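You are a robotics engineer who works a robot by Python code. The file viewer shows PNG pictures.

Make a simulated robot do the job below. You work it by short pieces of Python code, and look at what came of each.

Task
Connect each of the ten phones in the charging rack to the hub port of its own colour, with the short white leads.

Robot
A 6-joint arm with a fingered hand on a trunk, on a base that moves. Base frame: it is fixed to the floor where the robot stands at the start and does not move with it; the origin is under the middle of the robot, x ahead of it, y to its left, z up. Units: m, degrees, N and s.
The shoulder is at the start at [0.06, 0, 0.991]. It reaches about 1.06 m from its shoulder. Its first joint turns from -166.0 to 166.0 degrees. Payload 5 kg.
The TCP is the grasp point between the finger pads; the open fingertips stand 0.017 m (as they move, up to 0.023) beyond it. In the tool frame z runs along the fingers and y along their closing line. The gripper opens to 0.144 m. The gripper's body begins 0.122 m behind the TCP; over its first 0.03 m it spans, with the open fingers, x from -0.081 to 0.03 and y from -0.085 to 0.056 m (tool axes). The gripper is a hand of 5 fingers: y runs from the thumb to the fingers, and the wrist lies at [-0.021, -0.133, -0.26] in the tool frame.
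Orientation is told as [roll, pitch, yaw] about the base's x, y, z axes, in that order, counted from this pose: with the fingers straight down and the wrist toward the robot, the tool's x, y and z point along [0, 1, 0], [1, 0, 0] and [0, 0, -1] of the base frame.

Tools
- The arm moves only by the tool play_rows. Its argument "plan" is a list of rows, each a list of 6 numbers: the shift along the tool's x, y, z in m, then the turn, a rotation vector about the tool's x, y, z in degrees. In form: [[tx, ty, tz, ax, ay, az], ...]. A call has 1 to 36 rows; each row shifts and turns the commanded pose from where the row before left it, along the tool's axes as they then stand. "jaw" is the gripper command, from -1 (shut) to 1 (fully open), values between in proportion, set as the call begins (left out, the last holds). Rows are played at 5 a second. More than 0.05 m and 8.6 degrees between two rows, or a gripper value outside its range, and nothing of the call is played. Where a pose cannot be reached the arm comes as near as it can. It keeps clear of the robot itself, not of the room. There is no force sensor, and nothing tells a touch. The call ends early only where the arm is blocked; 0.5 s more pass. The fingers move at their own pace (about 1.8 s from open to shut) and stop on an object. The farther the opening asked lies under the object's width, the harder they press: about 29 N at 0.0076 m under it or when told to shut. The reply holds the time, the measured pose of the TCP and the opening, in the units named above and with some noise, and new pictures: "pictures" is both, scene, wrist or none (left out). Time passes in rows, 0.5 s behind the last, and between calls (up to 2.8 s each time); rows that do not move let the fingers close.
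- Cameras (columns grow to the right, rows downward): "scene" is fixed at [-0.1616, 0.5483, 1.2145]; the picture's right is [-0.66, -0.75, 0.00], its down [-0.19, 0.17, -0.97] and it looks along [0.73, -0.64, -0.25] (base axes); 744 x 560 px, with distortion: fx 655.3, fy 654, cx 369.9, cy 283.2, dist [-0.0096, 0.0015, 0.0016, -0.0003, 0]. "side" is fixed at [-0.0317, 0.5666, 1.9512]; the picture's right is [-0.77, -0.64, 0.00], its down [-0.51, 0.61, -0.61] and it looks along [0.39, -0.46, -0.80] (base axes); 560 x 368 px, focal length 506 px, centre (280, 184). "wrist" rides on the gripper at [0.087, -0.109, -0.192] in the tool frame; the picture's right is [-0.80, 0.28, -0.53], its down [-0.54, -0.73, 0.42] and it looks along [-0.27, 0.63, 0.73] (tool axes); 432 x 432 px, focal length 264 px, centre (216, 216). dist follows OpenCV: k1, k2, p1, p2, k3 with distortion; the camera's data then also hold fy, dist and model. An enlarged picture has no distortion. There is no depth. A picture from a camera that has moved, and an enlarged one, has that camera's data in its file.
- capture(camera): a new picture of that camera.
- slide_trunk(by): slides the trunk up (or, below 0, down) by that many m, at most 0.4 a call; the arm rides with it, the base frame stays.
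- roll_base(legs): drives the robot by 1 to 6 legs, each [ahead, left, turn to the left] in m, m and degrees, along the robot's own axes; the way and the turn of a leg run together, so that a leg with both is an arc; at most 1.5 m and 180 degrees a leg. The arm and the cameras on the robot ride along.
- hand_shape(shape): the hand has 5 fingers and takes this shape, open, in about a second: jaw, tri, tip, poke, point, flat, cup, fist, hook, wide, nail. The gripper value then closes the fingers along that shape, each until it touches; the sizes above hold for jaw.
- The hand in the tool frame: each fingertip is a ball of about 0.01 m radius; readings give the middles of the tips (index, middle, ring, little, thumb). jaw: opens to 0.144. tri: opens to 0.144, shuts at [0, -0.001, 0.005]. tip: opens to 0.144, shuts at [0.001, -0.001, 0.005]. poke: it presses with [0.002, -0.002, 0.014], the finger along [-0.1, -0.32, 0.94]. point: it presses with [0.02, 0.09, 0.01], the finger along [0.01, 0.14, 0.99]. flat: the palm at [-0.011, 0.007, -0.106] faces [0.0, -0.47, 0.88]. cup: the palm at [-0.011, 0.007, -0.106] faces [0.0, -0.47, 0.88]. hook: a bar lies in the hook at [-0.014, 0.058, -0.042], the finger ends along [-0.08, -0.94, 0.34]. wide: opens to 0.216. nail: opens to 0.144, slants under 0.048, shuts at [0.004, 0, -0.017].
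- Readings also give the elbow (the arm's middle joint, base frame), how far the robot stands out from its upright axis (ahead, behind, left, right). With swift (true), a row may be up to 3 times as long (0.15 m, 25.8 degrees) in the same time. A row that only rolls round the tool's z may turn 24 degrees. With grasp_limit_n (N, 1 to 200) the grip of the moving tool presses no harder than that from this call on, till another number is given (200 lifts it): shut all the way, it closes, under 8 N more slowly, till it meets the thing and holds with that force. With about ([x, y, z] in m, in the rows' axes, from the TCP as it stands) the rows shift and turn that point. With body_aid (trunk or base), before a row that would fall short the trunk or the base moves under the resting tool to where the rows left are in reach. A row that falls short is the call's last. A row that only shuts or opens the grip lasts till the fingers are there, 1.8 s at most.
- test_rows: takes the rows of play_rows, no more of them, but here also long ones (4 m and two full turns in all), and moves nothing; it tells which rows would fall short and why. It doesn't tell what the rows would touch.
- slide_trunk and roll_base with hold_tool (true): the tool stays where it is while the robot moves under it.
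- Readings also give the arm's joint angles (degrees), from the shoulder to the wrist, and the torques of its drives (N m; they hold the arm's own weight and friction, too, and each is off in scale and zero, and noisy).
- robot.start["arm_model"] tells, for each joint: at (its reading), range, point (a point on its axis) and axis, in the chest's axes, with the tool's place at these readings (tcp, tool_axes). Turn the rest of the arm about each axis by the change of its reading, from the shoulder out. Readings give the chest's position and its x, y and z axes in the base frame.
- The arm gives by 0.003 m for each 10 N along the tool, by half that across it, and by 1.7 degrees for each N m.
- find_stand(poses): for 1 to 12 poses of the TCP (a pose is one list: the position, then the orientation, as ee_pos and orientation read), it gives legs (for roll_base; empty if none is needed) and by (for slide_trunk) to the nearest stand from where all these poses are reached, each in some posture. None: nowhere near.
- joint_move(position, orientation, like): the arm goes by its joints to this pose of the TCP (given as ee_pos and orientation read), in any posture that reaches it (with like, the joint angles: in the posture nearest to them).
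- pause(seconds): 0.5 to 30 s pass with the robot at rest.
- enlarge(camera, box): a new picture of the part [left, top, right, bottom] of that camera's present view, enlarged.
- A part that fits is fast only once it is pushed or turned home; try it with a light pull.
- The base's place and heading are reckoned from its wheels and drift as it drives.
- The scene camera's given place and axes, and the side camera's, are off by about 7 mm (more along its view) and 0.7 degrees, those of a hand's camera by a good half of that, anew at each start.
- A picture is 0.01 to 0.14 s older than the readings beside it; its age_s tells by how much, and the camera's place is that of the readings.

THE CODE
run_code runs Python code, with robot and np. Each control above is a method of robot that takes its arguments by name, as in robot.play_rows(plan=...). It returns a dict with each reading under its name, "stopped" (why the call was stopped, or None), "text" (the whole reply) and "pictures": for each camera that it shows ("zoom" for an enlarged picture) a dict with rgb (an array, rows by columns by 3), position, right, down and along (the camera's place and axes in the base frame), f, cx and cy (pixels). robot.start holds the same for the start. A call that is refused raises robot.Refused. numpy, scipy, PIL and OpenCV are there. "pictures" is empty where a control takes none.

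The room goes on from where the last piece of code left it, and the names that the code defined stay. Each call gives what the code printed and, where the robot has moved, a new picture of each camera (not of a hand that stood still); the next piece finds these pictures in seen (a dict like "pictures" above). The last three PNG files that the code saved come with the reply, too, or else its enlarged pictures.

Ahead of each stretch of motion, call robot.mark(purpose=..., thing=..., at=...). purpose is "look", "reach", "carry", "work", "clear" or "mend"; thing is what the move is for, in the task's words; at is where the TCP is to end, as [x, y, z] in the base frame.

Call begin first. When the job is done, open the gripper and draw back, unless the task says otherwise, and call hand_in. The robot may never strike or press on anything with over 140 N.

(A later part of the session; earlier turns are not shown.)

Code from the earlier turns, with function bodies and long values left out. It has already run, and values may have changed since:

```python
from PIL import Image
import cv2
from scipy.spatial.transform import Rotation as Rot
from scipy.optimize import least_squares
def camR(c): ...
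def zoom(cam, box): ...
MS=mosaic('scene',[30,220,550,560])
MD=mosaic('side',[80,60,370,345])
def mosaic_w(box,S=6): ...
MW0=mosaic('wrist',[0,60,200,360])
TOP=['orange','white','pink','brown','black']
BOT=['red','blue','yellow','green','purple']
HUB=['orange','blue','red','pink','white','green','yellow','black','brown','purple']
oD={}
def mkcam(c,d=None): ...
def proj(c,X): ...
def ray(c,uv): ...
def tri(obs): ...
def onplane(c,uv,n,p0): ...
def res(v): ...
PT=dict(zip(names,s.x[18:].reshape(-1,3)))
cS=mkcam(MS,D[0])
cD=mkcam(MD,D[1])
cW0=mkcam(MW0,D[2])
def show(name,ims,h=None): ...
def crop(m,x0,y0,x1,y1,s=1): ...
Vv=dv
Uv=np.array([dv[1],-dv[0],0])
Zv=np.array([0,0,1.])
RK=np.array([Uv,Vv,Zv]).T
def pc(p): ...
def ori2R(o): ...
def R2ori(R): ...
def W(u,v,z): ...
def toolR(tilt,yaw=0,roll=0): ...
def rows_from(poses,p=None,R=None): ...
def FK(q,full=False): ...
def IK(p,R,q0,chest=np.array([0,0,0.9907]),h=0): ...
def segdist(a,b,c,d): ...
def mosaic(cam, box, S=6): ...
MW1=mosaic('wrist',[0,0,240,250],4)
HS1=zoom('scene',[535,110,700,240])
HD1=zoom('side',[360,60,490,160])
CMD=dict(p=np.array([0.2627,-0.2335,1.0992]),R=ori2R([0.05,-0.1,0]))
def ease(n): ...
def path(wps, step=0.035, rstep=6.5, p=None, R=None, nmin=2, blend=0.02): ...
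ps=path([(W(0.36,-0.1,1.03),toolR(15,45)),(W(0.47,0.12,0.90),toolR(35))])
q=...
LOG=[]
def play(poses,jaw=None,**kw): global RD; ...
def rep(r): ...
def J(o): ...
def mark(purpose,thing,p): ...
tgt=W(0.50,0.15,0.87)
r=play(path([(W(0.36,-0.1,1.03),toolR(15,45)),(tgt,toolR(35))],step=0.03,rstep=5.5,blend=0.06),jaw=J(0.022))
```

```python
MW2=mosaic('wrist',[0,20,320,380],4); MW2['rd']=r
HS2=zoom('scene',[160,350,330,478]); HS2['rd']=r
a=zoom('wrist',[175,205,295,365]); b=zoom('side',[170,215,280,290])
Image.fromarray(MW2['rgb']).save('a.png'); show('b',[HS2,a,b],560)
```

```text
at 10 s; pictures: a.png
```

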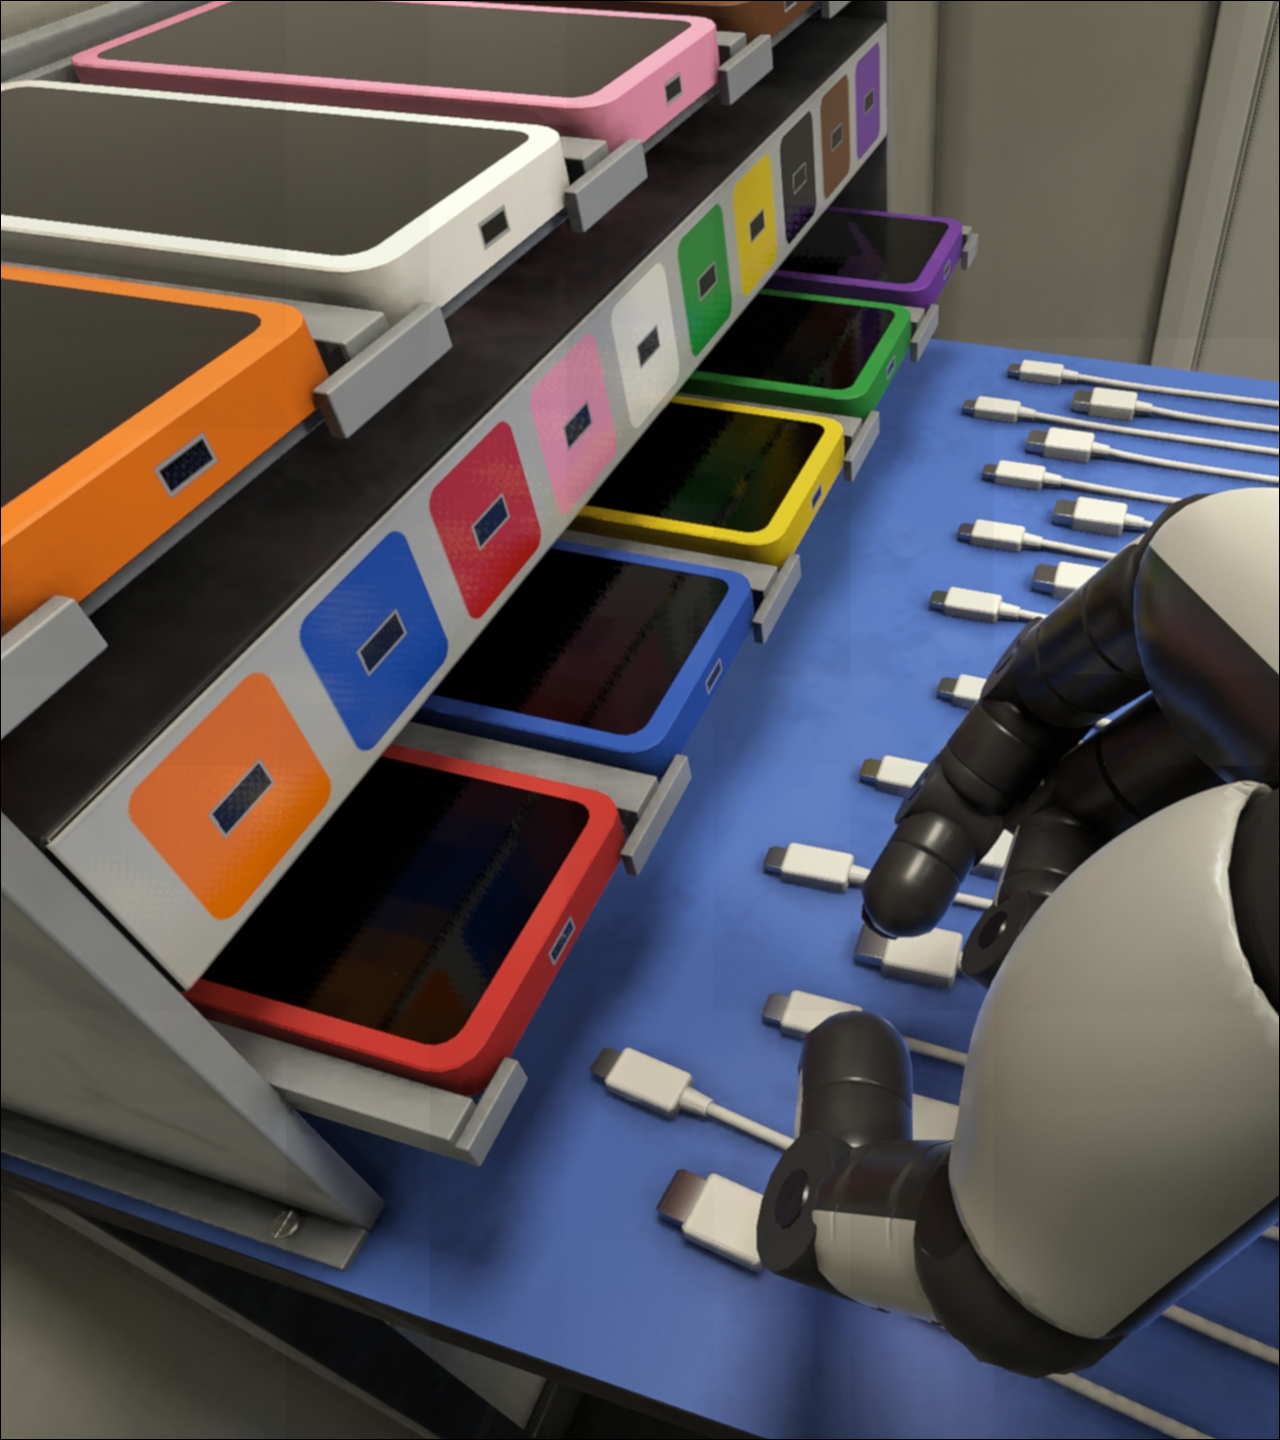

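```python
c=zoom('scene',[165,395,235,448])
show('b',[HS2,c,a],520)
```

```text
at 10 s; pictures: b.png
```

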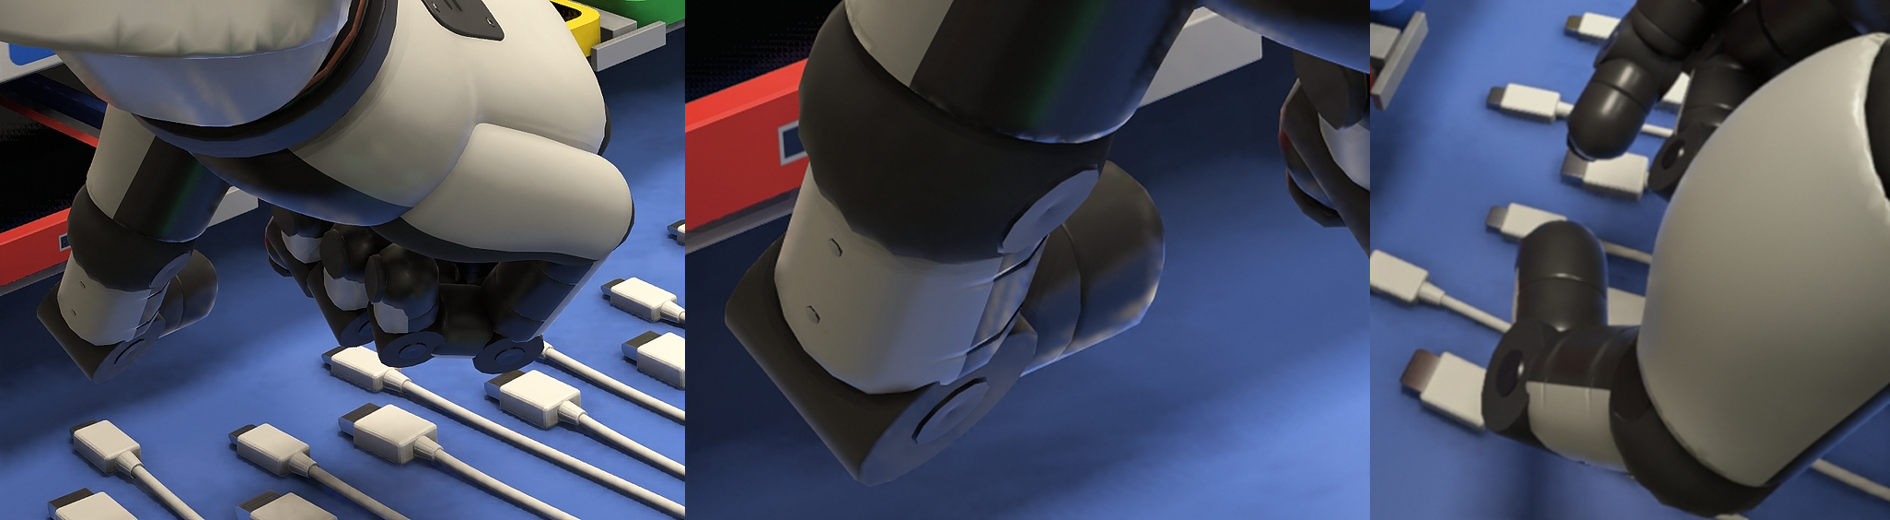

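```python
from scipy import ndimage as ndi
def samp(rgb,uv):
    uv=np.asarray(uv,np.float32); sh=uv.shape[:-1]
    m=uv.reshape(-1,2); n=len(m); k=int(np.ceil(n/1000)); pad=np.zeros((k*1000,2),np.float32); pad[:n]=m; pad=pad.reshape(k,1000,2)
    o=cv2.remap(rgb.astype(np.float32),pad[...,0].copy(),pad[...,1].copy(),cv2.INTER_CUBIC,borderMode=cv2.BORDER_REPLICATE)
    return o.reshape(-1,3)[:n].reshape(sh+(3,))
def rect(c,X,ex,ey,hw,hh,res=0.0001):
    a=np.arange(-round(hw/res),round(hw/res)+1)*res; b=np.arange(-round(hh/res),round(hh/res)+1)*res
    G=X+a[None,:,None]*ex+b[:,None,None]*ey
    return samp(c['rgb'],proj(c,G))
A_=rect(cS,PT['Hblue'],-Vv,-Zv,0.025,0.025); B2=rect(cS,PT['Pwhite'],-Vv,-Zv,0.045,0.012)
C2=rect(cD,PT['Pwhite']+0.0065*Zv+0.075*Uv,-Vv,-Uv,0.05,0.09,0.0002)
Image.fromarray(np.clip(np.vstack([np.pad(A_,((0,0),(0,400),(0,0))),B2]),0,255).astype(np.uint8)).save('a.png')
Image.fromarray(np.clip(C2,0,255).astype(np.uint8)).save('b.png')
def edges1(p,res,off):
    g=np.linalg.norm(np.gradient(p,axis=0),axis=1); g=ndi.gaussian_filter1d(g,1)
    return [(round((i-off)*res,2),int(g[i])) for i in range(1,len(g)-1) if g[i]>g[i-1] and g[i]>=g[i+1] and g[i]>4]
print(edges1(A_[235:265].mean(0),.1,250)); print(edges1(A_[:,200:300].mean(1),.1,250))
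print(edges1(B2[110:130].mean(0),.1,450)); print(edges1(B2[:,420:480].mean(1),.1,120))
print(edges1(C2[300:600].mean(0),.2,250)); print(edges1(C2[:,200:300].mean(1),.2,450))
```

```text
[(-18.3, 18), (-7.3, 29), (-6.6, 43), (3.5, 4), (6.2, 8), (6.7, 42), (7.3, 26), (18.2, 26)]
[(-23.3, 5), (-22.4, 59), (-21.5, 6), (-18.6, 40), (-3.5, 29), (-2.9, 49), (2.9, 44), (3.4, 28), (18.4, 36), (21.1, 10), (21.7, 24), (22.3, 14)]
[(-41.8, 4), (-40.9, 14), (-37.2, 5), (-5.5, 24), (-4.8, 48), (4.8, 46), (5.6, 24), (6.1, 4), (34.2, 4), (35.2, 52), (39.0, 7), (39.8, 5), (41.0, 16)]
[(-9.0, 76), (-6.6, 23), (-2.8, 29), (-1.9, 51), (1.7, 46), (2.5, 25), (6.1, 59), (7.5, 4), (8.6, 6), (9.4, 4), (10.0, 30)]
[(-44.6, 25), (-40.8, 48), (-35.4, 69), (34.6, 68), (39.4, 36), (49.2, 28)]
[(-87.6, 30), (-81.8, 64), (68.4, 72), (74.8, 20), (77.8, 21), (80.0, 21), (82.2, 60)]
at 10 s; pictures: a.png, b.png
```

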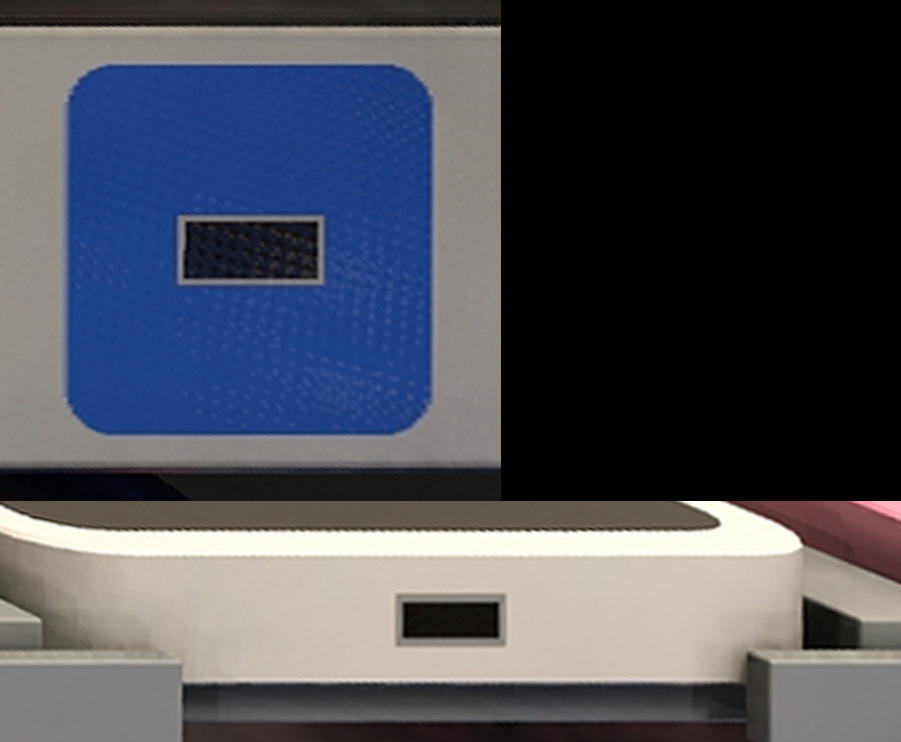

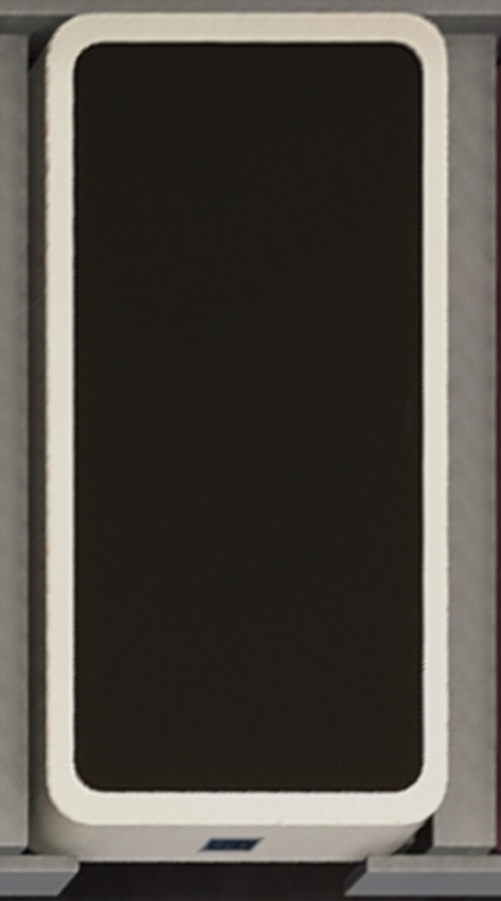

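```python
# all vision work in rack coordinates (u,v,z), metres
def torack(c): return dict(c,R=c['R']@RK,p=c['p']@RK)
def pert(c,d): return dict(c,R=c['R']@Rot.from_rotvec(d[3:6]).as_matrix().T,p=c['p']+d[:3])
PORT={n:PT[n]@RK for n in PT if n[0] in 'PH'}
for i,n in enumerate(HUB): PORT['H'+n]=np.array([0.6159,0.17155-0.04612*i,0.9250])
for n in TOP: PORT['P'+n][2]=0.9860
for n in BOT: PORT['P'+n][2]=0.8655
eU,eV,eZ=np.eye(3)
DIM=dict(hw=0.00665,hh=0.0029,sw=0.0183,sh=0.0185,pw=0.0048,ph=0.00185,top=0.0064,sf=0.0064,scw=0.035)
def rectpts(hw,hh,nw,nh,fw,fh,pol):
    o=[]
    for s in (-1,1):
        for t in np.linspace(-fw,fw,nw): o.append(([0,t*hw,s*hh],eV,s*eZ,pol))
        for t in np.linspace(-fh,fh,nh): o.append(([0,s*hw,t*hh],eZ,s*eV,pol))
    return o
def portmodel(n,D=None):
    D=D or DIM
    if n[0]=='H': o=rectpts(D['hw'],D['hh'],4,2,.7,.4,1)+rectpts(D['sw'],D['sh'],5,5,.6,.6,0)
    else:
        o=rectpts(D['pw'],D['ph'],4,2,.7,.3,1)
        for t in np.linspace(-.027,.027,9): o.append(([D['sf'],t,D['top']],eV,-eU,1))
        for s in (-1,1):
            for t in np.linspace(.015,.04 if n[1:] in BOT else .07,5): o.append(([t,s*D['scw'],D['top']],eU,s*eV,1))
    return [np.array([x[k] for x in o],float) for k in range(4)]
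def measure(c,P,T,N,pol,rad,thr=6,tl=2.0):
    uv=proj(c,P); t=proj(c,P+T*1e-4)-uv; t/=np.linalg.norm(t,axis=1)[:,None]+1e-12
    n=np.c_[-t[:,1],t[:,0]]; n*=np.sign(np.sum(n*(proj(c,P+N*1e-4)-uv),1)+1e-15)[:,None]
    s=np.arange(-rad-2,rad+2.01,0.25); a=np.linspace(-tl,tl,5)
    G=uv[:,None,None]+s[None,:,None,None]*n[:,None,None]+a[None,None,:,None]*t[:,None,None]
    pr=samp(c['rgb'],G).mean(2)
    g=ndi.gaussian_filter1d(pr,2.0,axis=1,order=1)*4
    gm=np.where(pol[:,None]==0,np.linalg.norm(g,axis=2)/1.7,pol[:,None]*g.mean(2))
    sc=gm*np.exp(-0.5*(s/(rad*1.2))**2); loc=(gm>=np.roll(gm,1,1))&(gm>=np.roll(gm,-1,1))&(np.abs(s)<=rad)
    sc=np.where(loc,sc,-1); i=np.clip(sc.argmax(1),1,len(s)-2); k=np.arange(len(P))
    y0,y1,y2=gm[k,i-1],gm[k,i],gm[k,i+1]; off=s[i]+0.25*np.clip(0.5*(y0-y2)/np.minimum(y0-2*y1+y2,-1e-6),-1,1)
    h,w=c['rgb'].shape[:2]; dep=(P-c['p'])@c['R'][2]
    ok=(sc[k,i]>thr*0.5)&(y1>thr)&(uv[:,0]>rad+4)&(uv[:,0]<w-rad-5)&(uv[:,1]>rad+4)&(uv[:,1]<h-rad-5)&(dep>0.03)
    return uv+off[:,None]*n,n,ok
def rackpts(P=None,D=None,names=None):
    P=P or PORT; o=[[],[],[],[]]; ids=[]
    for n in (names or P):
        m=portmodel(n,D); m[0]=m[0]+P[n]
        for k in range(4): o[k].append(m[k])
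        ids+=[n]*len(m[0])
    return [np.concatenate(x) for x in o]+[np.array(ids)]
def draw(img,uv,col,r=1,S=1):
    for p in np.atleast_2d(uv):
        if np.all(np.abs(p)<1e4): cv2.circle(img,(int(((p[0]+.5)*S-.5)*16),int(((p[1]+.5)*S-.5)*16)),int(r*16),col,-1,cv2.LINE_AA,4)
def pnp(c,o):
    ns=list(o); s=least_squares(lambda d:np.r_[(proj(pert(c,d),np.array([PORT[n] for n in ns]))-np.array([o[n] for n in ns])).ravel(),d*10],np.zeros(6)); return pert(c,s.x)
def locate(c,rads=(6,3,2),prior=(0.003,0.01),verbose=True,names=None):
    P,T,N,pol,ids=rackpts(names=names); d=np.zeros(6)
    for rad in rads:
        m,n,ok=measure(pert(c,d),P,T,N,pol,rad)
        f=lambda d:np.r_[np.sum((proj(pert(c,d),P[ok])-m[ok])*n[ok],1),d[:3]/prior[0]*.3,d[3:]/prior[1]*.3]
        s=least_squares(f,d,loss='cauchy',f_scale=rad/6,x_scale=[1e-3]*3+[3e-3]*3); d=s.x
    e=s.fun[:-6]
    if verbose: print('locate n',ok.sum(),'inl',(np.abs(e)<.7).sum(),'med',round(np.median(np.abs(e)),2),'d',np.round(d[:3]*1000,2),np.round(np.degrees(d[3:]),2))
    return pert(c,d)
kS=locate(torack(cS),(3,2)); kD=locate(torack(cD),(2,2)); kW0=locate(torack(cW0),(3,2))
kW2=locate(pnp(torack(mkcam(MW2)),dict(Porange=(186,465),Pwhite=(494,228),Horange=(241,797),Hblue=(381,642),Hpink=(577,424),Hpurple=(868,101),Pred=(562,941),Pblue=(714,676),Pyellow=(817,495))),(3,2))
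kW1=locate(torack(mkcam(MW1)),(12,8,4,2))
VIEWS=[kS,kD,kW0,kW1,kW2]
PN=[n for n in PORT if n[0]=='P']; DK=list(DIM)
def unpack(x):
    P=dict(PORT)
    for i,n in enumerate(PN): P[n]=PORT[n]+np.array([x[30+2*i],x[31+2*i],x[50] if n[1:] in TOP else x[51]])
    D={k:DIM[k]+x[52+i] for i,k in enumerate(DK)}
    return [pert(c,x[6*i:6*i+6]) for i,c in enumerate(VIEWS)],P,D
for it in range(2):
    P,T,N,pol,ids=rackpts(); ms=[measure(c,P,T,N,pol,2) for c in VIEWS]
    def f(x):
        cs,Pp,D=unpack(x); Q=rackpts(Pp,D)[0]
        return np.concatenate([np.sum((proj(c,Q[ok])-m[ok])*n[ok],1) for c,(m,n,ok) in zip(cs,ms)]+[x*30])
    s=least_squares(f,np.zeros(52+len(DK)),loss='cauchy',f_scale=.35,x_scale=1e-3,max_nfev=15)
    VIEWS,PORT,DIM=unpack(s.x); print(np.median(np.abs(s.fun)))
kS,kD,kW0,kW1,kW2=VIEWS
for n in PN: print(n,PORT[n]*1000)
print({k:round(v*1000,2) for k,v in DIM.items()})
for c,m in zip(VIEWS,[MS,MD,MW0,MW1,MW2]):
    c0=torack(mkcam(m)); print((c['p']-c0['p'])*1000,np.degrees(Rot.from_matrix(c['R'].T@c0['R']).as_rotvec()))
```

```text
locate n 577 inl 409 med 0.36 d [3.72 0.72 1.26] [-0.05  0.2  -0.13]
locate n 629 inl 523 med 0.28 d [-1.38 -2.01  1.77] [ 0.11 -0.01  0.04]
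locate n 388 inl 260 med 0.45 d [2.24 1.46 1.22] [-0.09  0.29 -0.13]
locate n 549 inl 367 med 0.48 d [ 0.65  0.11 -0.07] [-0.01  0.11 -0.07]
locate n 488 inl 315 med 0.52 d [-0.43  0.28  2.  ] [-0.04  0.23  0.04]
0.2022320644821717
0.19794098396710127
Porange [607.693  152.6267 986.0201]
Pwhite [607.7396  58.3311 986.0201]
Ppink [607.7572 -35.9325 986.0201]
Pbrown [ 607.7566 -130.1923  986.0201]
Pblack [ 607.7508 -224.4229  986.0201]
Pred [573.4243 152.614  865.8363]
Pblue [573.4111  58.328  865.8363]
Pyellow [573.4375 -35.9299 865.8363]
Pgreen [ 573.4293 -130.156   865.8363]
Ppurple [ 573.3948 -224.4419  865.8363]
{'hw': np.float64(6.49), 'hh': np.float64(2.83), 'sw': np.float64(18.2), 'sh': np.float64(18.47), 'pw': np.float64(4.72), 'ph': np.float64(1.74), 'top': np.float64(6.77), 'sf': np.float64(6.63), 'scw': np.float64(34.94)}
[ 7.5175 -0.1578 -0.9498] [-0.0927  0.1838 -0.4113]
[2.3412 1.4841 0.8871] [ 0.2957  0.2277 -0.217 ]
[0.2901 1.4804 2.5861] [-0.0261  0.3823  0.1399]
[-0.4504  0.1677  2.6184] [-0.0247  0.2687  0.0515]
[0.9436 2.6185 0.378 ] [0.1438 0.1316 0.2098]
at 10 s; pictures: none, as the robot has not moved
```

```python
PD={'A':dict(l=.011,w=.008,h=.0038,r=.0009,ml=.0095,mw=.006,mh=.00225,c1=.0032,c2=.0024,cl=.008),
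    'C':dict(l=.0108,w=.0058,h=.0032,r=.0009,ml=.0065,mw=.0042,mh=.0013,c1=.003,c2=.0024,cl=.008)}
def rayhit(p0,P,hs,ctr=np.zeros(3)):
    d=p0-P; Q=P-ctr
    with np.errstate(divide='ignore',invalid='ignore'):
        t1=(-hs-Q)/d; t2=(hs-Q)/d
    tn=np.minimum(t1,t2).max(1); tf=np.maximum(t1,t2).min(1)
    return (tf>tn)&(tf>0)
def plugsil(D,cam,keep=None):
    # silhouette points in plug frame (x to the tip); cam = camera place in plug frame
    o=[]; E=np.eye(3)
    def box(ctr,hs,r,cnt,part,spans):
        for ax in range(3):
            b,c=[k for k in range(3) if k!=ax]
            for sb in (-1,1):
                for sc in (-1,1):
                    e=ctr+E[b]*sb*(hs[b]-r)+E[c]*sc*(hs[c]-r)
                    n=np.cross(E[ax],cam-e); n/=np.linalg.norm(n)
                    if n[b]*sb+n[c]*sc<0: n=-n
                    good=n[b]*sb>=0 and n[c]*sc>=0
                    for t in np.linspace(*spans[ax],cnt[ax]): o.append((e+E[ax]*t*(hs[ax]-r)+n*r,E[ax],n,good,part))
    hs=np.array([D['l'],D['w'],D['h']])
    box(np.zeros(3),hs,D['r'],(12,8,3),0,[(-.9,.9),(-.9,.9),(-.6,.6)])
    mh=np.array([D['ml']/2,D['mw'],D['mh']]); mc=np.array([D['l']+D['ml']/2,0,0])
    box(mc,mh,D.get('mr',.0005),(5,5,1),1,[(-.8,.6),(-.7,.7),(0,0)])
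    n=np.cross(E[0],cam); n/=np.linalg.norm(n)
    for s in (-1,1):
        for t in np.linspace(.2,.85,5): o.append((np.array([-D['l']-t*D['cl'],0,0])+s*n*(D['c1']*(1-t)+D['c2']*t),E[0],s*n,True,2))
    P,T,N,good,part=[np.array([x[k] for x in o]) for k in range(5)]
    if keep is None:
        Po=P+N*0.0005; dirs=cam-Po; dirs/=np.linalg.norm(dirs,axis=1)[:,None]; far=Po-dirs*0.05
        hb=rayhit(cam,far,hs); hm=rayhit(cam,far,mh,mc); hc=rayhit(cam,far,np.array([D['cl']/2+.003,.0028,.0028]),np.array([-D['l']-D['cl']/2-.003,0,0]))
        hcf=rayhit(cam,Po,np.array([D['cl']/2+.003,.003,.003]),np.array([-D['l']-D['cl']/2-.003,0,0])); hmf=rayhit(cam,Po,mh,mc)
        keep=good&np.where(part==0,~(hcf|hmf|hc),~hb)
    return P[keep],T[keep],N[keep],part[keep],keep
def plugpts(kind,p,R,c,D=None,keep=None):
    P,T,N,part,keep=plugsil(D or PD[kind],R.T@(c['p']-p),keep)
    return P@R.T+p,T@R.T,N@R.T,part,keep
def Rz(a): return Rot.from_euler('z',a).as_matrix()
ZT=0.7955
PL={}
for n in oD:
    if n[0] in 'AC':
        q=onplane(kD,oD[n],eZ,[0,0,ZT+2*PD[n[0]]['h']]); PL[n]=np.array([q[0],q[1],0.])
PL['A0'][2]=PL['C0'][2]=np.radians(-9)
def fitflat(n,cams,rads=(5,3,2),x0=None):
    x=(PL[n] if x0 is None else x0).copy(); k=n[0]; z=ZT+PD[k]['h']
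    for rad in rads:
        ms=[]
        for c in cams:
            P,T,N,part,keep=plugpts(k,np.r_[x[:2],z],Rz(x[2]),c); m,nn,ok=measure(c,P,T,N,np.zeros(len(P)),rad); ms.append((c,keep,m,nn,ok,np.where(part==0,1,.4)))
        f=lambda x:np.concatenate([(np.sum((proj(c,plugpts(k,np.r_[x[:2],z],Rz(x[2]),c,keep=keep)[0])-m)*nn,1)*w)[ok] for c,keep,m,nn,ok,w in ms])
        s=least_squares(f,x,loss='cauchy',f_scale=rad/5,x_scale=[1e-3,1e-3,.05]); x=s.x
    return x,np.median(np.abs(s.fun))
for n in PL:
    PL[n],e=fitflat(n,[kS,kD]); print(n,PL[n][:2]*1000,np.degrees(PL[n][2]).round(1),round(e,2))
def overlay(c,pts,box=None,S=3,cols=((255,0,0),(0,255,0),(255,255,0),(255,0,255))):
    uvs=[proj(c,p) for p in pts]
    if box is None:
        a=np.concatenate(uvs); box=np.r_[a.min(0)-25,a.max(0)+25]
    h,w=c['rgb'].shape[:2]; x0,y0,x1,y1=max(0,int(box[0])),max(0,int(box[1])),min(w,int(box[2])),min(h,int(box[3]))
    im=cv2.resize(c['rgb'][y0:y1,x0:x1],None,fx=S,fy=S,interpolation=cv2.INTER_CUBIC)
    for uv,col in zip(uvs,cols*5): draw(im,uv-[x0,y0],col,1.5,S)
    return im
show('a',[overlay(c,[plugpts(n[0],np.r_[PL[n][:2],ZT+PD[n[0]]['h']],Rz(PL[n][2]),c)[0]]) for c,n in [(kS,'A2'),(kS,'C2'),(kW2,'C0')]],420)
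```

```text
A0 [526.2526 181.3392] -6.5 0.51
A1 [482.8328 144.3692] 0.4 0.5
A2 [500.7526  91.9415] 2.0 0.23
A3 [482.8189  47.7205] 0.1 0.27
A4 [467.7709   1.2515] -1.4 0.27
A5 [482.8435 -50.0975] 0.3 0.37
A6 [482.9368 -99.0673] -0.1 0.44
A7 [ 482.9937 -147.944 ] -0.4 0.42
A8 [ 505.6203 -201.8383] -0.4 0.43
A9 [ 490.5681 -245.3317] 0.8 0.45
C0 [563.0576 152.4725] -7.1 0.43
C1 [524.9476 120.2505] -0.0 0.31
C2 [542.0556  69.369 ] 2.2 0.4
C3 [523.7103  23.6947] 0.1 0.43
C4 [507.9678 -23.9601] -1.2 0.39
C5 [523.3214 -74.0765] 0.4 0.38
C6 [ 523.654  -122.9941] 0.4 0.39
C7 [ 523.6544 -171.9119] -0.1 0.42
C8 [ 546.0584 -226.6725] -0.7 0.34
C9 [ 531.5832 -269.2918] 0.0 0.39
at 10 s; pictures: a.png
```

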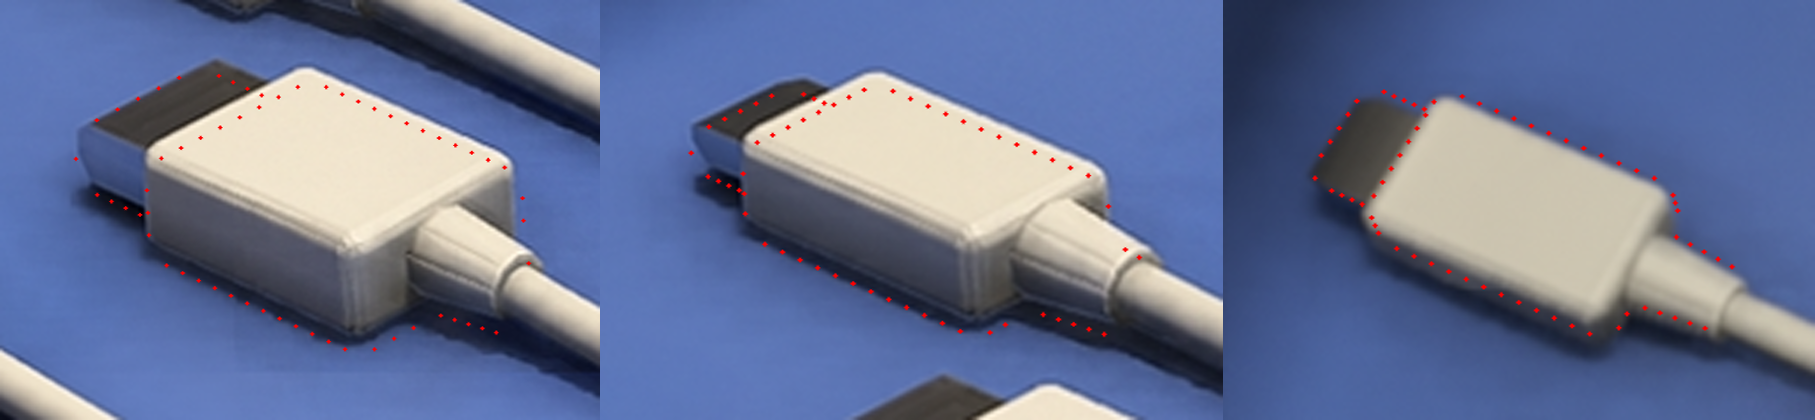

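```python
def redcam(c):
    if 'red' not in c:
        c['red']=np.repeat(c['rgb'][...,:1],3,2)
    return dict(c,rgb=c['red'])
def measplug(c,P,T,N,part,rad):
    m,nn,ok=measure(c,P,T,N,np.zeros(len(P)),rad,thr=4)
    m2,n2,ok2=measure(redcam(c),P,T,N,-np.ones(len(P)),rad,thr=4)
    b=part!=1; m[b]=m2[b]; ok[b]=ok2[b]
    return m,nn,ok
def fitflat(n,cams,rads=(5,3,2),x0=None):
    x=(PL[n] if x0 is None else x0).copy(); k=n[0]; z=ZT+PD[k]['h']
    for rad in rads:
        ms=[]
        for c in cams:
            P,T,N,part,keep=plugpts(k,np.r_[x[:2],z],Rz(x[2]),c); m,nn,ok=measplug(c,P,T,N,part,rad); ms.append((c,keep,m,nn,ok,np.where(part==0,1,.4)))
        f=lambda x:np.concatenate([(np.sum((proj(c,plugpts(k,np.r_[x[:2],z],Rz(x[2]),c,keep=keep)[0])-m)*nn,1)*w)[ok] for c,keep,m,nn,ok,w in ms])
        s=least_squares(f,x,loss='cauchy',f_scale=rad/5,x_scale=[1e-3,1e-3,.05]); x=s.x
    return x,np.median(np.abs(s.fun))
ZT=0.7965
for n in PL:
    if n[0] in 'AC':
        q=onplane(kD,oD[n],eZ,[0,0,ZT+2*PD[n[0]]['h']]); PL[n][:2]=q[:2]
        PL[n],e=fitflat(n,[kS,kD])
use={'A':{'A0':[kS,kD],'A2':[kS,kD],'A4':[kS,kD],'A6':[kS,kD,kW0,kW1],'A8':[kS,kD,kW0,kW1]},'C':{'C0':[kS,kD,kW2],'C2':[kS,kD],'C4':[kS,kD,kW1],'C6':[kS,kD,kW0,kW1,kW2],'C8':[kS,kD,kW0,kW1,kW2]}}
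KK=['l','w','h','ml','mw','mh','c1','c2']
for k in 'AC':
    ns=list(use[k]); zc=ZT+PD[k]['h']
    for rad in (3,2):
        ms=[]
        for i,n in enumerate(ns):
            for c in use[k][n]:
                P,T,N,part,keep=plugpts(k,np.r_[PL[n][:2],zc],Rz(PL[n][2]),c); ms.append((i,c,keep)+measplug(c,P,T,N,part,rad))
        def un(x): return dict(PD[k],**{a:PD[k][a]+x[1+j] for j,a in enumerate(KK)}),[PL[n]+x[9+3*i:12+3*i]*[1,1,50] for i,n in enumerate(ns)]
        def f(x):
            D,ps=un(x); return np.concatenate([np.sum((proj(c,plugpts(k,np.r_[ps[i][:2],zc+x[0]],Rz(ps[i][2]),c,D,keep)[0])-m)*nn,1)[ok] for i,c,keep,m,nn,ok in ms])
        s=least_squares(f,np.zeros(9+3*len(ns)),loss='cauchy',f_scale=.4,x_scale=1e-3,max_nfev=12)
        PD[k],ps=un(s.x); zc+=s.x[0]
        for n,p in zip(ns,ps): PL[n]=p
    print(k,'zc',zc,'table',zc-PD[k]['h'],{a:round(v*1000,2) for a,v in PD[k].items()},np.median(np.abs(s.fun)))
ZT=zc-PD['C']['h']
for n in PL:
    PL[n],e=fitflat(n,[kS,kD],(3,2)); print(n,PL[n][:2]*1000,np.degrees(PL[n][2]).round(1),round(e,2))
show('a',[overlay(c,[plugpts(n[0],np.r_[PL[n][:2],ZT+PD[n[0]]['h']],Rz(PL[n][2]),c)[0]]) for c,n in [(kS,'A2'),(kS,'C2'),(kW2,'C0')]],420)
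```

```text
A zc 0.8009177098727225 table 0.7970340687209891 {'l': np.float64(10.78), 'w': np.float64(7.85), 'h': np.float64(3.88), 'r': 0.9, 'ml': np.float64(8.67), 'mw': np.float64(6.0), 'mh': np.float64(2.48), 'c1': np.float64(3.2), 'c2': np.float64(2.42), 'cl': 8.0} 0.20994243073504698
C zc 0.800211255331021 table 0.7969845133930148 {'l': np.float64(10.75), 'w': np.float64(5.8), 'h': np.float64(3.23), 'r': 0.9, 'ml': np.float64(6.37), 'mw': np.float64(4.11), 'mh': np.float64(1.44), 'c1': np.float64(3.19), 'c2': np.float64(2.44), 'cl': 8.0} 0.24721021275142208
A0 [525.9002 182.5069] -6.9 0.12
A1 [482.6989 145.8649] 0.3 0.14
A2 [500.5478  92.5017] 2.2 0.17
A3 [482.6409  48.4092] 0.2 0.14
A4 [467.5362   2.0594] -1.6 0.15
A5 [482.5295 -48.9544] 0.2 0.16
A6 [482.5342 -97.6588] 0.2 0.19
A7 [ 482.5422 -146.4356] 0.3 0.22
A8 [ 505.0898 -200.73  ] -0.3 0.15
A9 [ 490.233  -244.1614] 0.7 0.12
C0 [562.6016 153.734 ] -7.0 0.18
C1 [522.6203 121.8754] -0.0 0.25
C2 [541.2712  69.9611] 2.0 0.15
C3 [522.5575  24.4479] -0.0 0.18
C4 [506.7215 -23.0271] -1.6 0.13
C5 [522.517  -72.9015] 0.2 0.15
C6 [ 522.539  -121.6385] 0.1 0.19
C7 [ 522.5191 -170.3986] 0.0 0.22
C8 [ 544.8125 -225.0703] -0.6 0.17
C9 [ 530.4508 -267.6812] 0.8 0.14
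at 10 s; pictures: a.png
```

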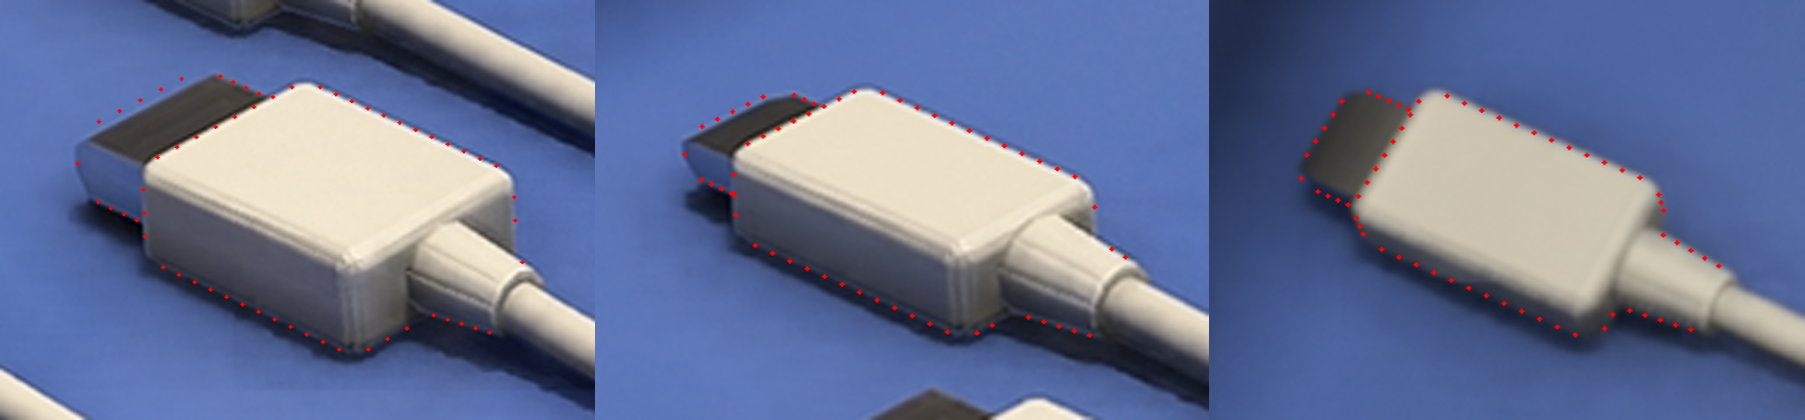

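```python
def rp(r): # tool pose in rack axes from readings
    return np.array(r['ee_pos'])@RK, RK.T@ori2R(r['orientation'])
mark('reach','short white lead',CMD['p'])
r=robot.hand_shape(shape='tip'); RD=r; rep(r)
def wview(box,S,tips=False):
    m=mosaic('wrist',box,S); c=torack(mkcam(m)); c['p0']=c['p'].copy(); c['R0']=c['R'].copy(); c['rd']={k:v for k,v in RD.items() if k!='pictures'}; return c
def fview(cam,box):
    z=zoom(cam,box); k=kS if cam=='scene' else kD
    return dict(R=k['R'],p=k['p'],f=z['f'],cx=z['cx'],cy=z['cy'],rgb=z['rgb'])
w3=wview([0,0,432,432],2)
Image.fromarray(w3['rgb']).save('a.png')
print(w3['p0'],rp(r))
```

```text
t 10.6 stop None tcp [501.3 149.  869.1] err [ 1.3 -1.  -0.9] rot [-0.3   0.2  -0.14] open 0.137 tips [ -0.2  78.3   4.8   1.5 -80.9   3.6] chz 0.8709
[0.4629 0.259  1.075 ] (array([0.5013, 0.149 , 0.8691]), array([[ 0.8212, -0.0025,  0.5707],
       [ 0.0009, -1.    , -0.0057],
       [ 0.5707,  0.0052, -0.8211]]))
at 11 s; pictures: scene, wrist, side, a.png
```

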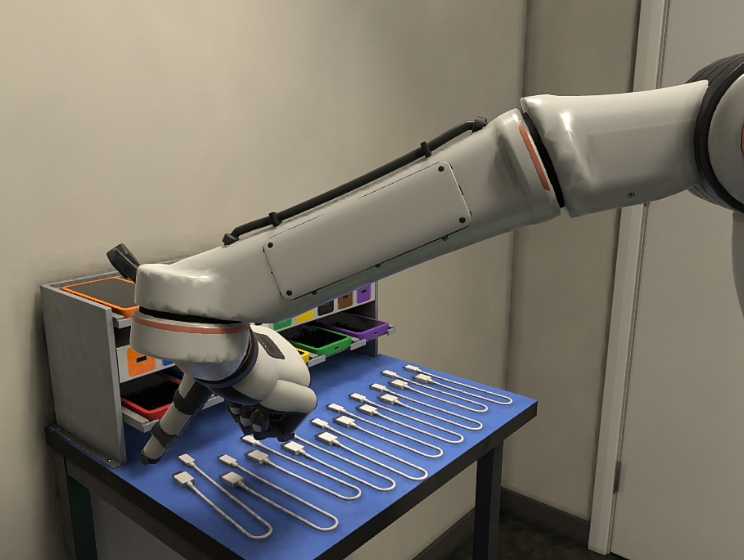

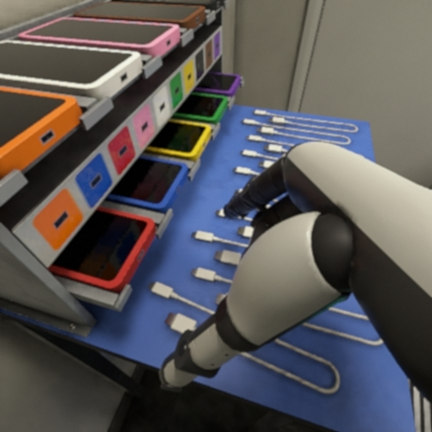

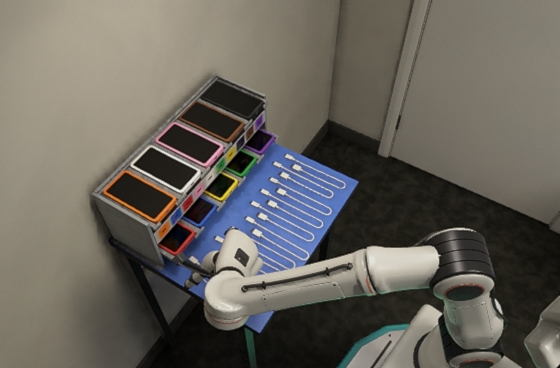

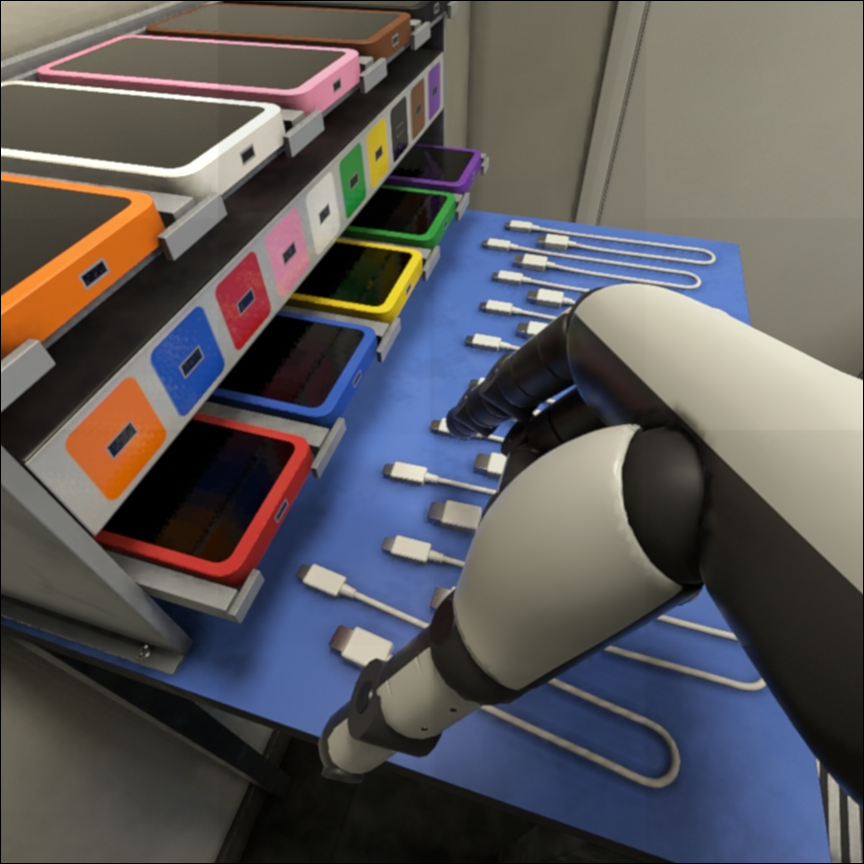

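```python
w3l=locate(dict(w3,p=kW2['p'],R=kW2['R']),(3,2,1.5)); w3.update(p=w3l['p'],R=w3l['R'])
def asf(z,k): return dict(R=k['R'],p=k['p'],f=z['f'],cx=z['cx'],cy=z['cy'],rgb=z['rgb'])
s3=fview('scene',[120,420,200,480])
for k,m in ((kW1,MW1),(kW2,MW2)):
    c0=torack(mkcam(m)); k['p0']=c0['p']; k['R0']=c0['R']; k['rd']=m['rd']
WV=[kW1,kW2,w3]
BALLS=[(kW1,MW1['rd'],0,(80,190)),(kW2,MW2['rd'],0,(10,100)),(kW2,MW2['rd'],0,(178,200)),(kW2,MW2['rd'],4,(195,345)),(asf(HS1,kS),HS1['rd'],0,(10,135)),(asf(HS1,kS),HS1['rd'],4,(70,165)),(asf(HD1,kD),HS1['rd'],0,(30,150)),(s3,RD,4,(20,110)),(w3,RD,0,(90,190))]
CAL=np.zeros(15)  # G(6), hand-eye(6), r index, r thumb, scale
PIV=np.array([0.55,0,0.88])
def Gp(p,x): return PIV+Rot.from_rotvec(x[3:6]).as_matrix()@(p-PIV)*(1+x[14])+x[:3]
def GR(R,x): return Rot.from_rotvec(x[3:6]).as_matrix()@R
def toolpose(rd,x=None):
    x=CAL if x is None else x; p,R=rp(rd); return Gp(p,x),GR(R,x)
def campred(c,x=None):
    x=CAL if x is None else x; A=GR(c['R0'].T,x)
    return dict(c,p=Gp(c['p0'],x)+A@x[6:9],R=(A@Rot.from_rotvec(x[9:12]).as_matrix()).T)
def tool_from_cam(c,x=None):
    x=CAL if x is None else x; cp=campred(c,x); p,R=toolpose(c['rd'],x); dR=c['R'].T@cp['R']
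    return c['p']+dR@(p-cp['p']),dR@R
def ballpts(c,rd,i,arc,x):
    p,R=tool_from_cam(c,x) if 'p0' in c else toolpose(rd,x)
    X=p+R@np.array(rd['fingertips'][i]); d=X-c['p']; d/=np.linalg.norm(d)
    a=c['R'][0]-d*(c['R'][0]@d); a/=np.linalg.norm(a); b=np.cross(d,a)
    th=np.radians(np.arange(arc[0],arc[1],8.)); N=np.cos(th)[:,None]*a+np.sin(th)[:,None]*b
    return X+N*(0.0097+x[12 if i==0 else 13]),np.cross(d,N),N
def calib(rads=(8,4,3)):
    global CAL
    for rad in rads:
        ms=[measure(c,*ballpts(c,rd,i,arc,CAL),np.ones(len(np.arange(arc[0],arc[1],8.))),rad,thr=2) for c,rd,i,arc in BALLS] if rad else []
        def f(x):
            r=[]
            for c in WV:
                q=campred(c,x); r+=[(q['p']-c['p'])/0.0003,Rot.from_matrix(q['R'].T@c['R']).as_rotvec()/0.001]
            for (c,rd,i,arc),(m,n,ok) in zip(BALLS,ms):
                P=ballpts(c,rd,i,arc,x)[0]; mm=np.linalg.norm(P[0]-c['p'])/c['f']
                r.append((np.sum((proj(c,P)-m)*n,1)*mm/0.0006)[ok])
            r.append(x/np.r_[[.005]*3,.005,.005,.01,[.003]*3,[.005]*3,.0007,.0007,.005])
            return np.concatenate(r)
        s=least_squares(f,CAL,loss='soft_l1',x_scale=1e-3); CAL=s.x
    print('G',CAL[:3]*1000,np.degrees(CAL[3:6]),'HE',CAL[6:9]*1000,np.degrees(CAL[9:12]),'r',9.7+CAL[12:14]*1000,'scale',CAL[14])
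    print(np.round(s.fun[:6*len(WV)].reshape(-1,6),1))
calib((0,10,5,3))
show('a',[overlay(c,[ballpts(c,rd,i,arc,CAL)[0]],S=2) for c,rd,i,arc in BALLS if arc[0]!=178],190)
```

```text
locate n 562 inl 513 med 0.27 d [0.12 0.24 0.55] [-0.02  0.05  0.  ]
G [ 2.4054 -0.7588 -2.5674] [-0.0547  0.0994  0.1376] HE [-0.0332  0.0786 -4.4509] [-0.1659 -0.0662 -0.0338] r [10.3601  9.4164] scale 0.00232359434045646
[[ 1.1 -1.2 -0.4 -0.4  0.2  0.9]
 [ 0.3  0.3  2.3 -0.6 -0.2 -0. ]
 [ 0.6 -0.3  0.5 -0.3 -1.  -0.3]]
at 11 s; pictures: a.png
```

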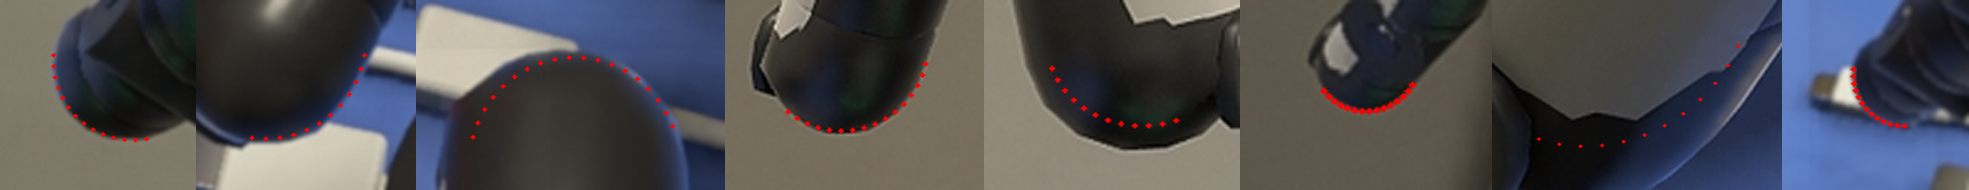

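```python
import inspect
def ballpts(c,rd,i,arc,x):
    p,R=tool_from_cam(c,x) if 'p0' in c else toolpose(rd,x)
    X=p+R@np.array(rd['fingertips'][i]); d=X-c['p']; d/=np.linalg.norm(d)
    a=c['R'][0]-d*(c['R'][0]@d); a/=np.linalg.norm(a); b=np.cross(d,a)
    th=np.radians(np.arange(arc[0],arc[1],8.)); N=np.cos(th)[:,None]*a+np.sin(th)[:,None]*b
    return X+N*(0.0102+x[12] if i==0 else 0.0118+x[13]),np.cross(d,N),N
CAL[12:14]=0
calib((8,5,3))
show('a',[overlay(c,[ballpts(c,rd,i,arc,CAL)[0]],S=2) for c,rd,i,arc in BALLS if arc[0]!=178],190)
```

```text
G [ 2.5156 -0.125  -3.5132] [-0.0536  0.1058  0.18  ] HE [ 0.0757 -0.7977 -4.137 ] [-0.1924 -0.0452  0.0027] r [9.3826 9.2752] scale 0.0039305141272115264
[[ 2.8 -0.5 -0.6 -0.4  0.3  0.8]
 [ 0.1  0.7  1.4 -0.1 -0.1  0. ]
 [ 0.4  0.1 -0.4  0.2 -0.9 -0.3]]
at 11 s; pictures: a.png
```

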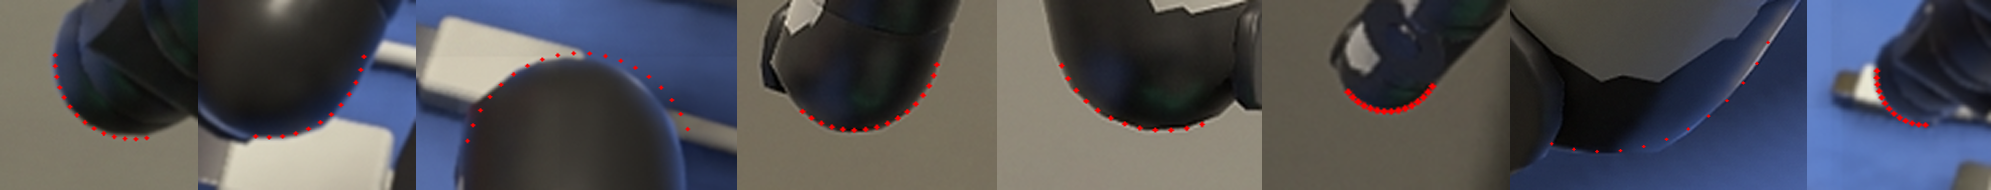

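```python
k=asf(HS2,kS); p,R=toolpose(HS2['rd']); s_=HS2['rgb'].shape[0]/520
for nm,uv in [('DIP',(405,350)),('PIP',(505,355)),('DIP low',(398,368)),('PIP low',(500,373))]:
    for xx in (-0.062,-0.068,-0.074):
        X=onplane(k,np.array(uv)*s_,R[:,0],p+R[:,0]*xx); print(nm,xx,R.T@(X-p)*1000,'dz',(X-p)[2]*1000)
def TR(tilt,yaw=0,roll=0): return RK.T@toolR(tilt,yaw,roll)
BIAS=dict(p=np.array([1.2,-1,-0.8])*1e-3,r=np.radians([-0.3,0.2,-0.08]))
def tocmd(p,R):
    # true tool pose (rack frame) -> commanded pose (base frame)
    Gi=Rot.from_rotvec(-CAL[3:6]).as_matrix()
    q=PIV+Gi@(p-CAL[:3]-PIV)/(1+CAL[14])-BIAS['p']; Q=Rot.from_rotvec(-BIAS['r']).as_matrix()@Gi@R
    return RK@q,RK@Q
def upbias(r=None):
    p,R=rp(r or RD); BIAS['p']=p-CMD['p']@RK; BIAS['r']=Rot.from_matrix(R@(RK.T@CMD['R']).T).as_rotvec()
TILT=35
MID=np.array([0.001,-0.001,0.005])
def grasp_pose(x,back=0.0035,h=0.0108):
    R=TR(TILT,np.degrees(x[2])); c=np.r_[x[:2],ZT+h]-back*Rz(x[2])[:,0]
    return c-R@MID,R
g,Rg=grasp_pose(PL['C0'])
pre=tocmd(g+np.array([-0.010,0.001,0.016]),Rg)
print(g,pre[0]@RK)
```

```text
DIP -0.062 [-62.     -10.1427 -67.1442] dz 19.853095350756412
DIP -0.068 [-68.     -21.5251 -82.5957] dz 29.071720378148424
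DIP -0.074 [-74.     -32.9075 -98.0471] dz 38.290345405540435
PIP -0.062 [-62.      43.506  -29.9743] dz -10.376573402454348
PIP -0.068 [-68.      30.6163 -46.4701] dz -0.30858945049261344
PIP -0.074 [-74.      17.7265 -62.9658] dz 9.759394501469231
DIP low -0.062 [-62.      -8.3077 -57.6692] dz 12.074178454581919
DIP low -0.068 [-68.     -19.7416 -73.3869] dz 21.511366660525223
DIP low -0.074 [-74.     -31.1756 -89.1045] dz 30.948554866468527
PIP low -0.062 [-62.      47.2229 -18.4974] dz -19.789800114213605
PIP low -0.068 [-68.      34.2287 -35.3156] dz -9.457334001302442
PIP low -0.074 [-74.      21.2345 -52.1339] dz 0.8751321116086119
[0.5553 0.1536 0.8113] [0.5422 0.1552 0.8319]
at 11 s; pictures: none, as the robot has not moved
```

```python
TILT=30
g,Rg=grasp_pose(PL['C0'])
pre=tocmd(g+np.array([-0.009,0.001,0.015]),Rg)
mark('reach','narrow plug of a white lead',tocmd(g,Rg)[0])
r=play(path([pre],nmin=8),jaw=J(0.022),pictures='none')
def box_around(cam,X,hw,hh=None,c=None):
    if cam=='wrist':
        p,R=toolpose(RD); b=robot.start['pictures']['wrist']
        k=dict(p=p+R@WC['p'],R=WC['R']@R.T,f=b['f'],cx=b['cx'],cy=b['cy'])
    else:
        b=robot.start['pictures'][cam]; k=dict(kS if cam=='scene' else kD,f=b['f'],cx=b['cx'],cy=b['cy'])
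    H_,W_=b['rgb'].shape[:2]; hh=hh or hw*H_/W_
    uv=proj(k,X); x0=int(np.clip(uv[0]-hw,0,W_-2*hw)); y0=int(np.clip(uv[1]-hh,0,H_-2*hh))
    return [x0,y0,int(x0+2*hw),int(y0+2*hh)]
def setWC():
    global WC
    c=campred(w3); p,R=toolpose(w3['rd']); WC=dict(p=R.T@(c['p']-p),R=c['R']@R)
setWC()
def wloc(box=(0,0,290,432),S=3,verbose=True):
    c=wview(box,S); q=campred(c); l=locate(q,(5,3,1.5),verbose=verbose); c.update(p=l['p'],R=l['R']); return c
def wzoom(cw,box):
    z=zoom('wrist',box); return dict(cw,f=z['f'],cx=z['cx'],cy=z['cy'],rgb=z['rgb'],red=np.repeat(z['rgb'][...,:1],3,2))
w4=wloc(); p,R=tool_from_cam(w4); print(p*1000,toolpose(RD)[0]*1000,(g+np.array([-0.009,0.001,0.015]))*1000)
z4=wzoom(w4,[160,220,268,328]); s4=fview('scene',box_around('scene',p+[-0.03,0,0],75))
tips=lambda p,R,rd=None:np.array((rd or RD)['fingertips'])[[0,4]]@R.T+p
print(tips(p,R)*1000)
show('a',[overlay(z4,[plugpts('C',np.r_[PL['C0'][:2],ZT+PD['C']['h']],Rz(PL['C0'][2]),z4)[0],ballpts(z4,RD,0,(0,360),CAL)[0],ballpts(z4,RD,4,(0,360),CAL)[0]],[0,0,432,432],2),s4],620)
```

```text
t 12.9 stop None tcp [543.4 155.2 828.7] err [-0.2  0.  -2.6] rot [-0.09 -0.03 -0.27] open 0.0309 tips [  2.2  15.1   2.9   1.2 -23.5   2.7] chz 0.8709
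locate n 455 inl 371 med 0.26 d [-0.18  0.29 -0.14] [-0.09 -0.04 -0.02]
[545.2039 155.5813 824.8923] [545.2633 155.6226 824.8524] [546.6649 154.575  826.6146]
[[546.6517 140.1832 823.4559]
 [550.5207 178.6017 823.2269]]
at 13 s; pictures: scene, wrist, side, a.png
```

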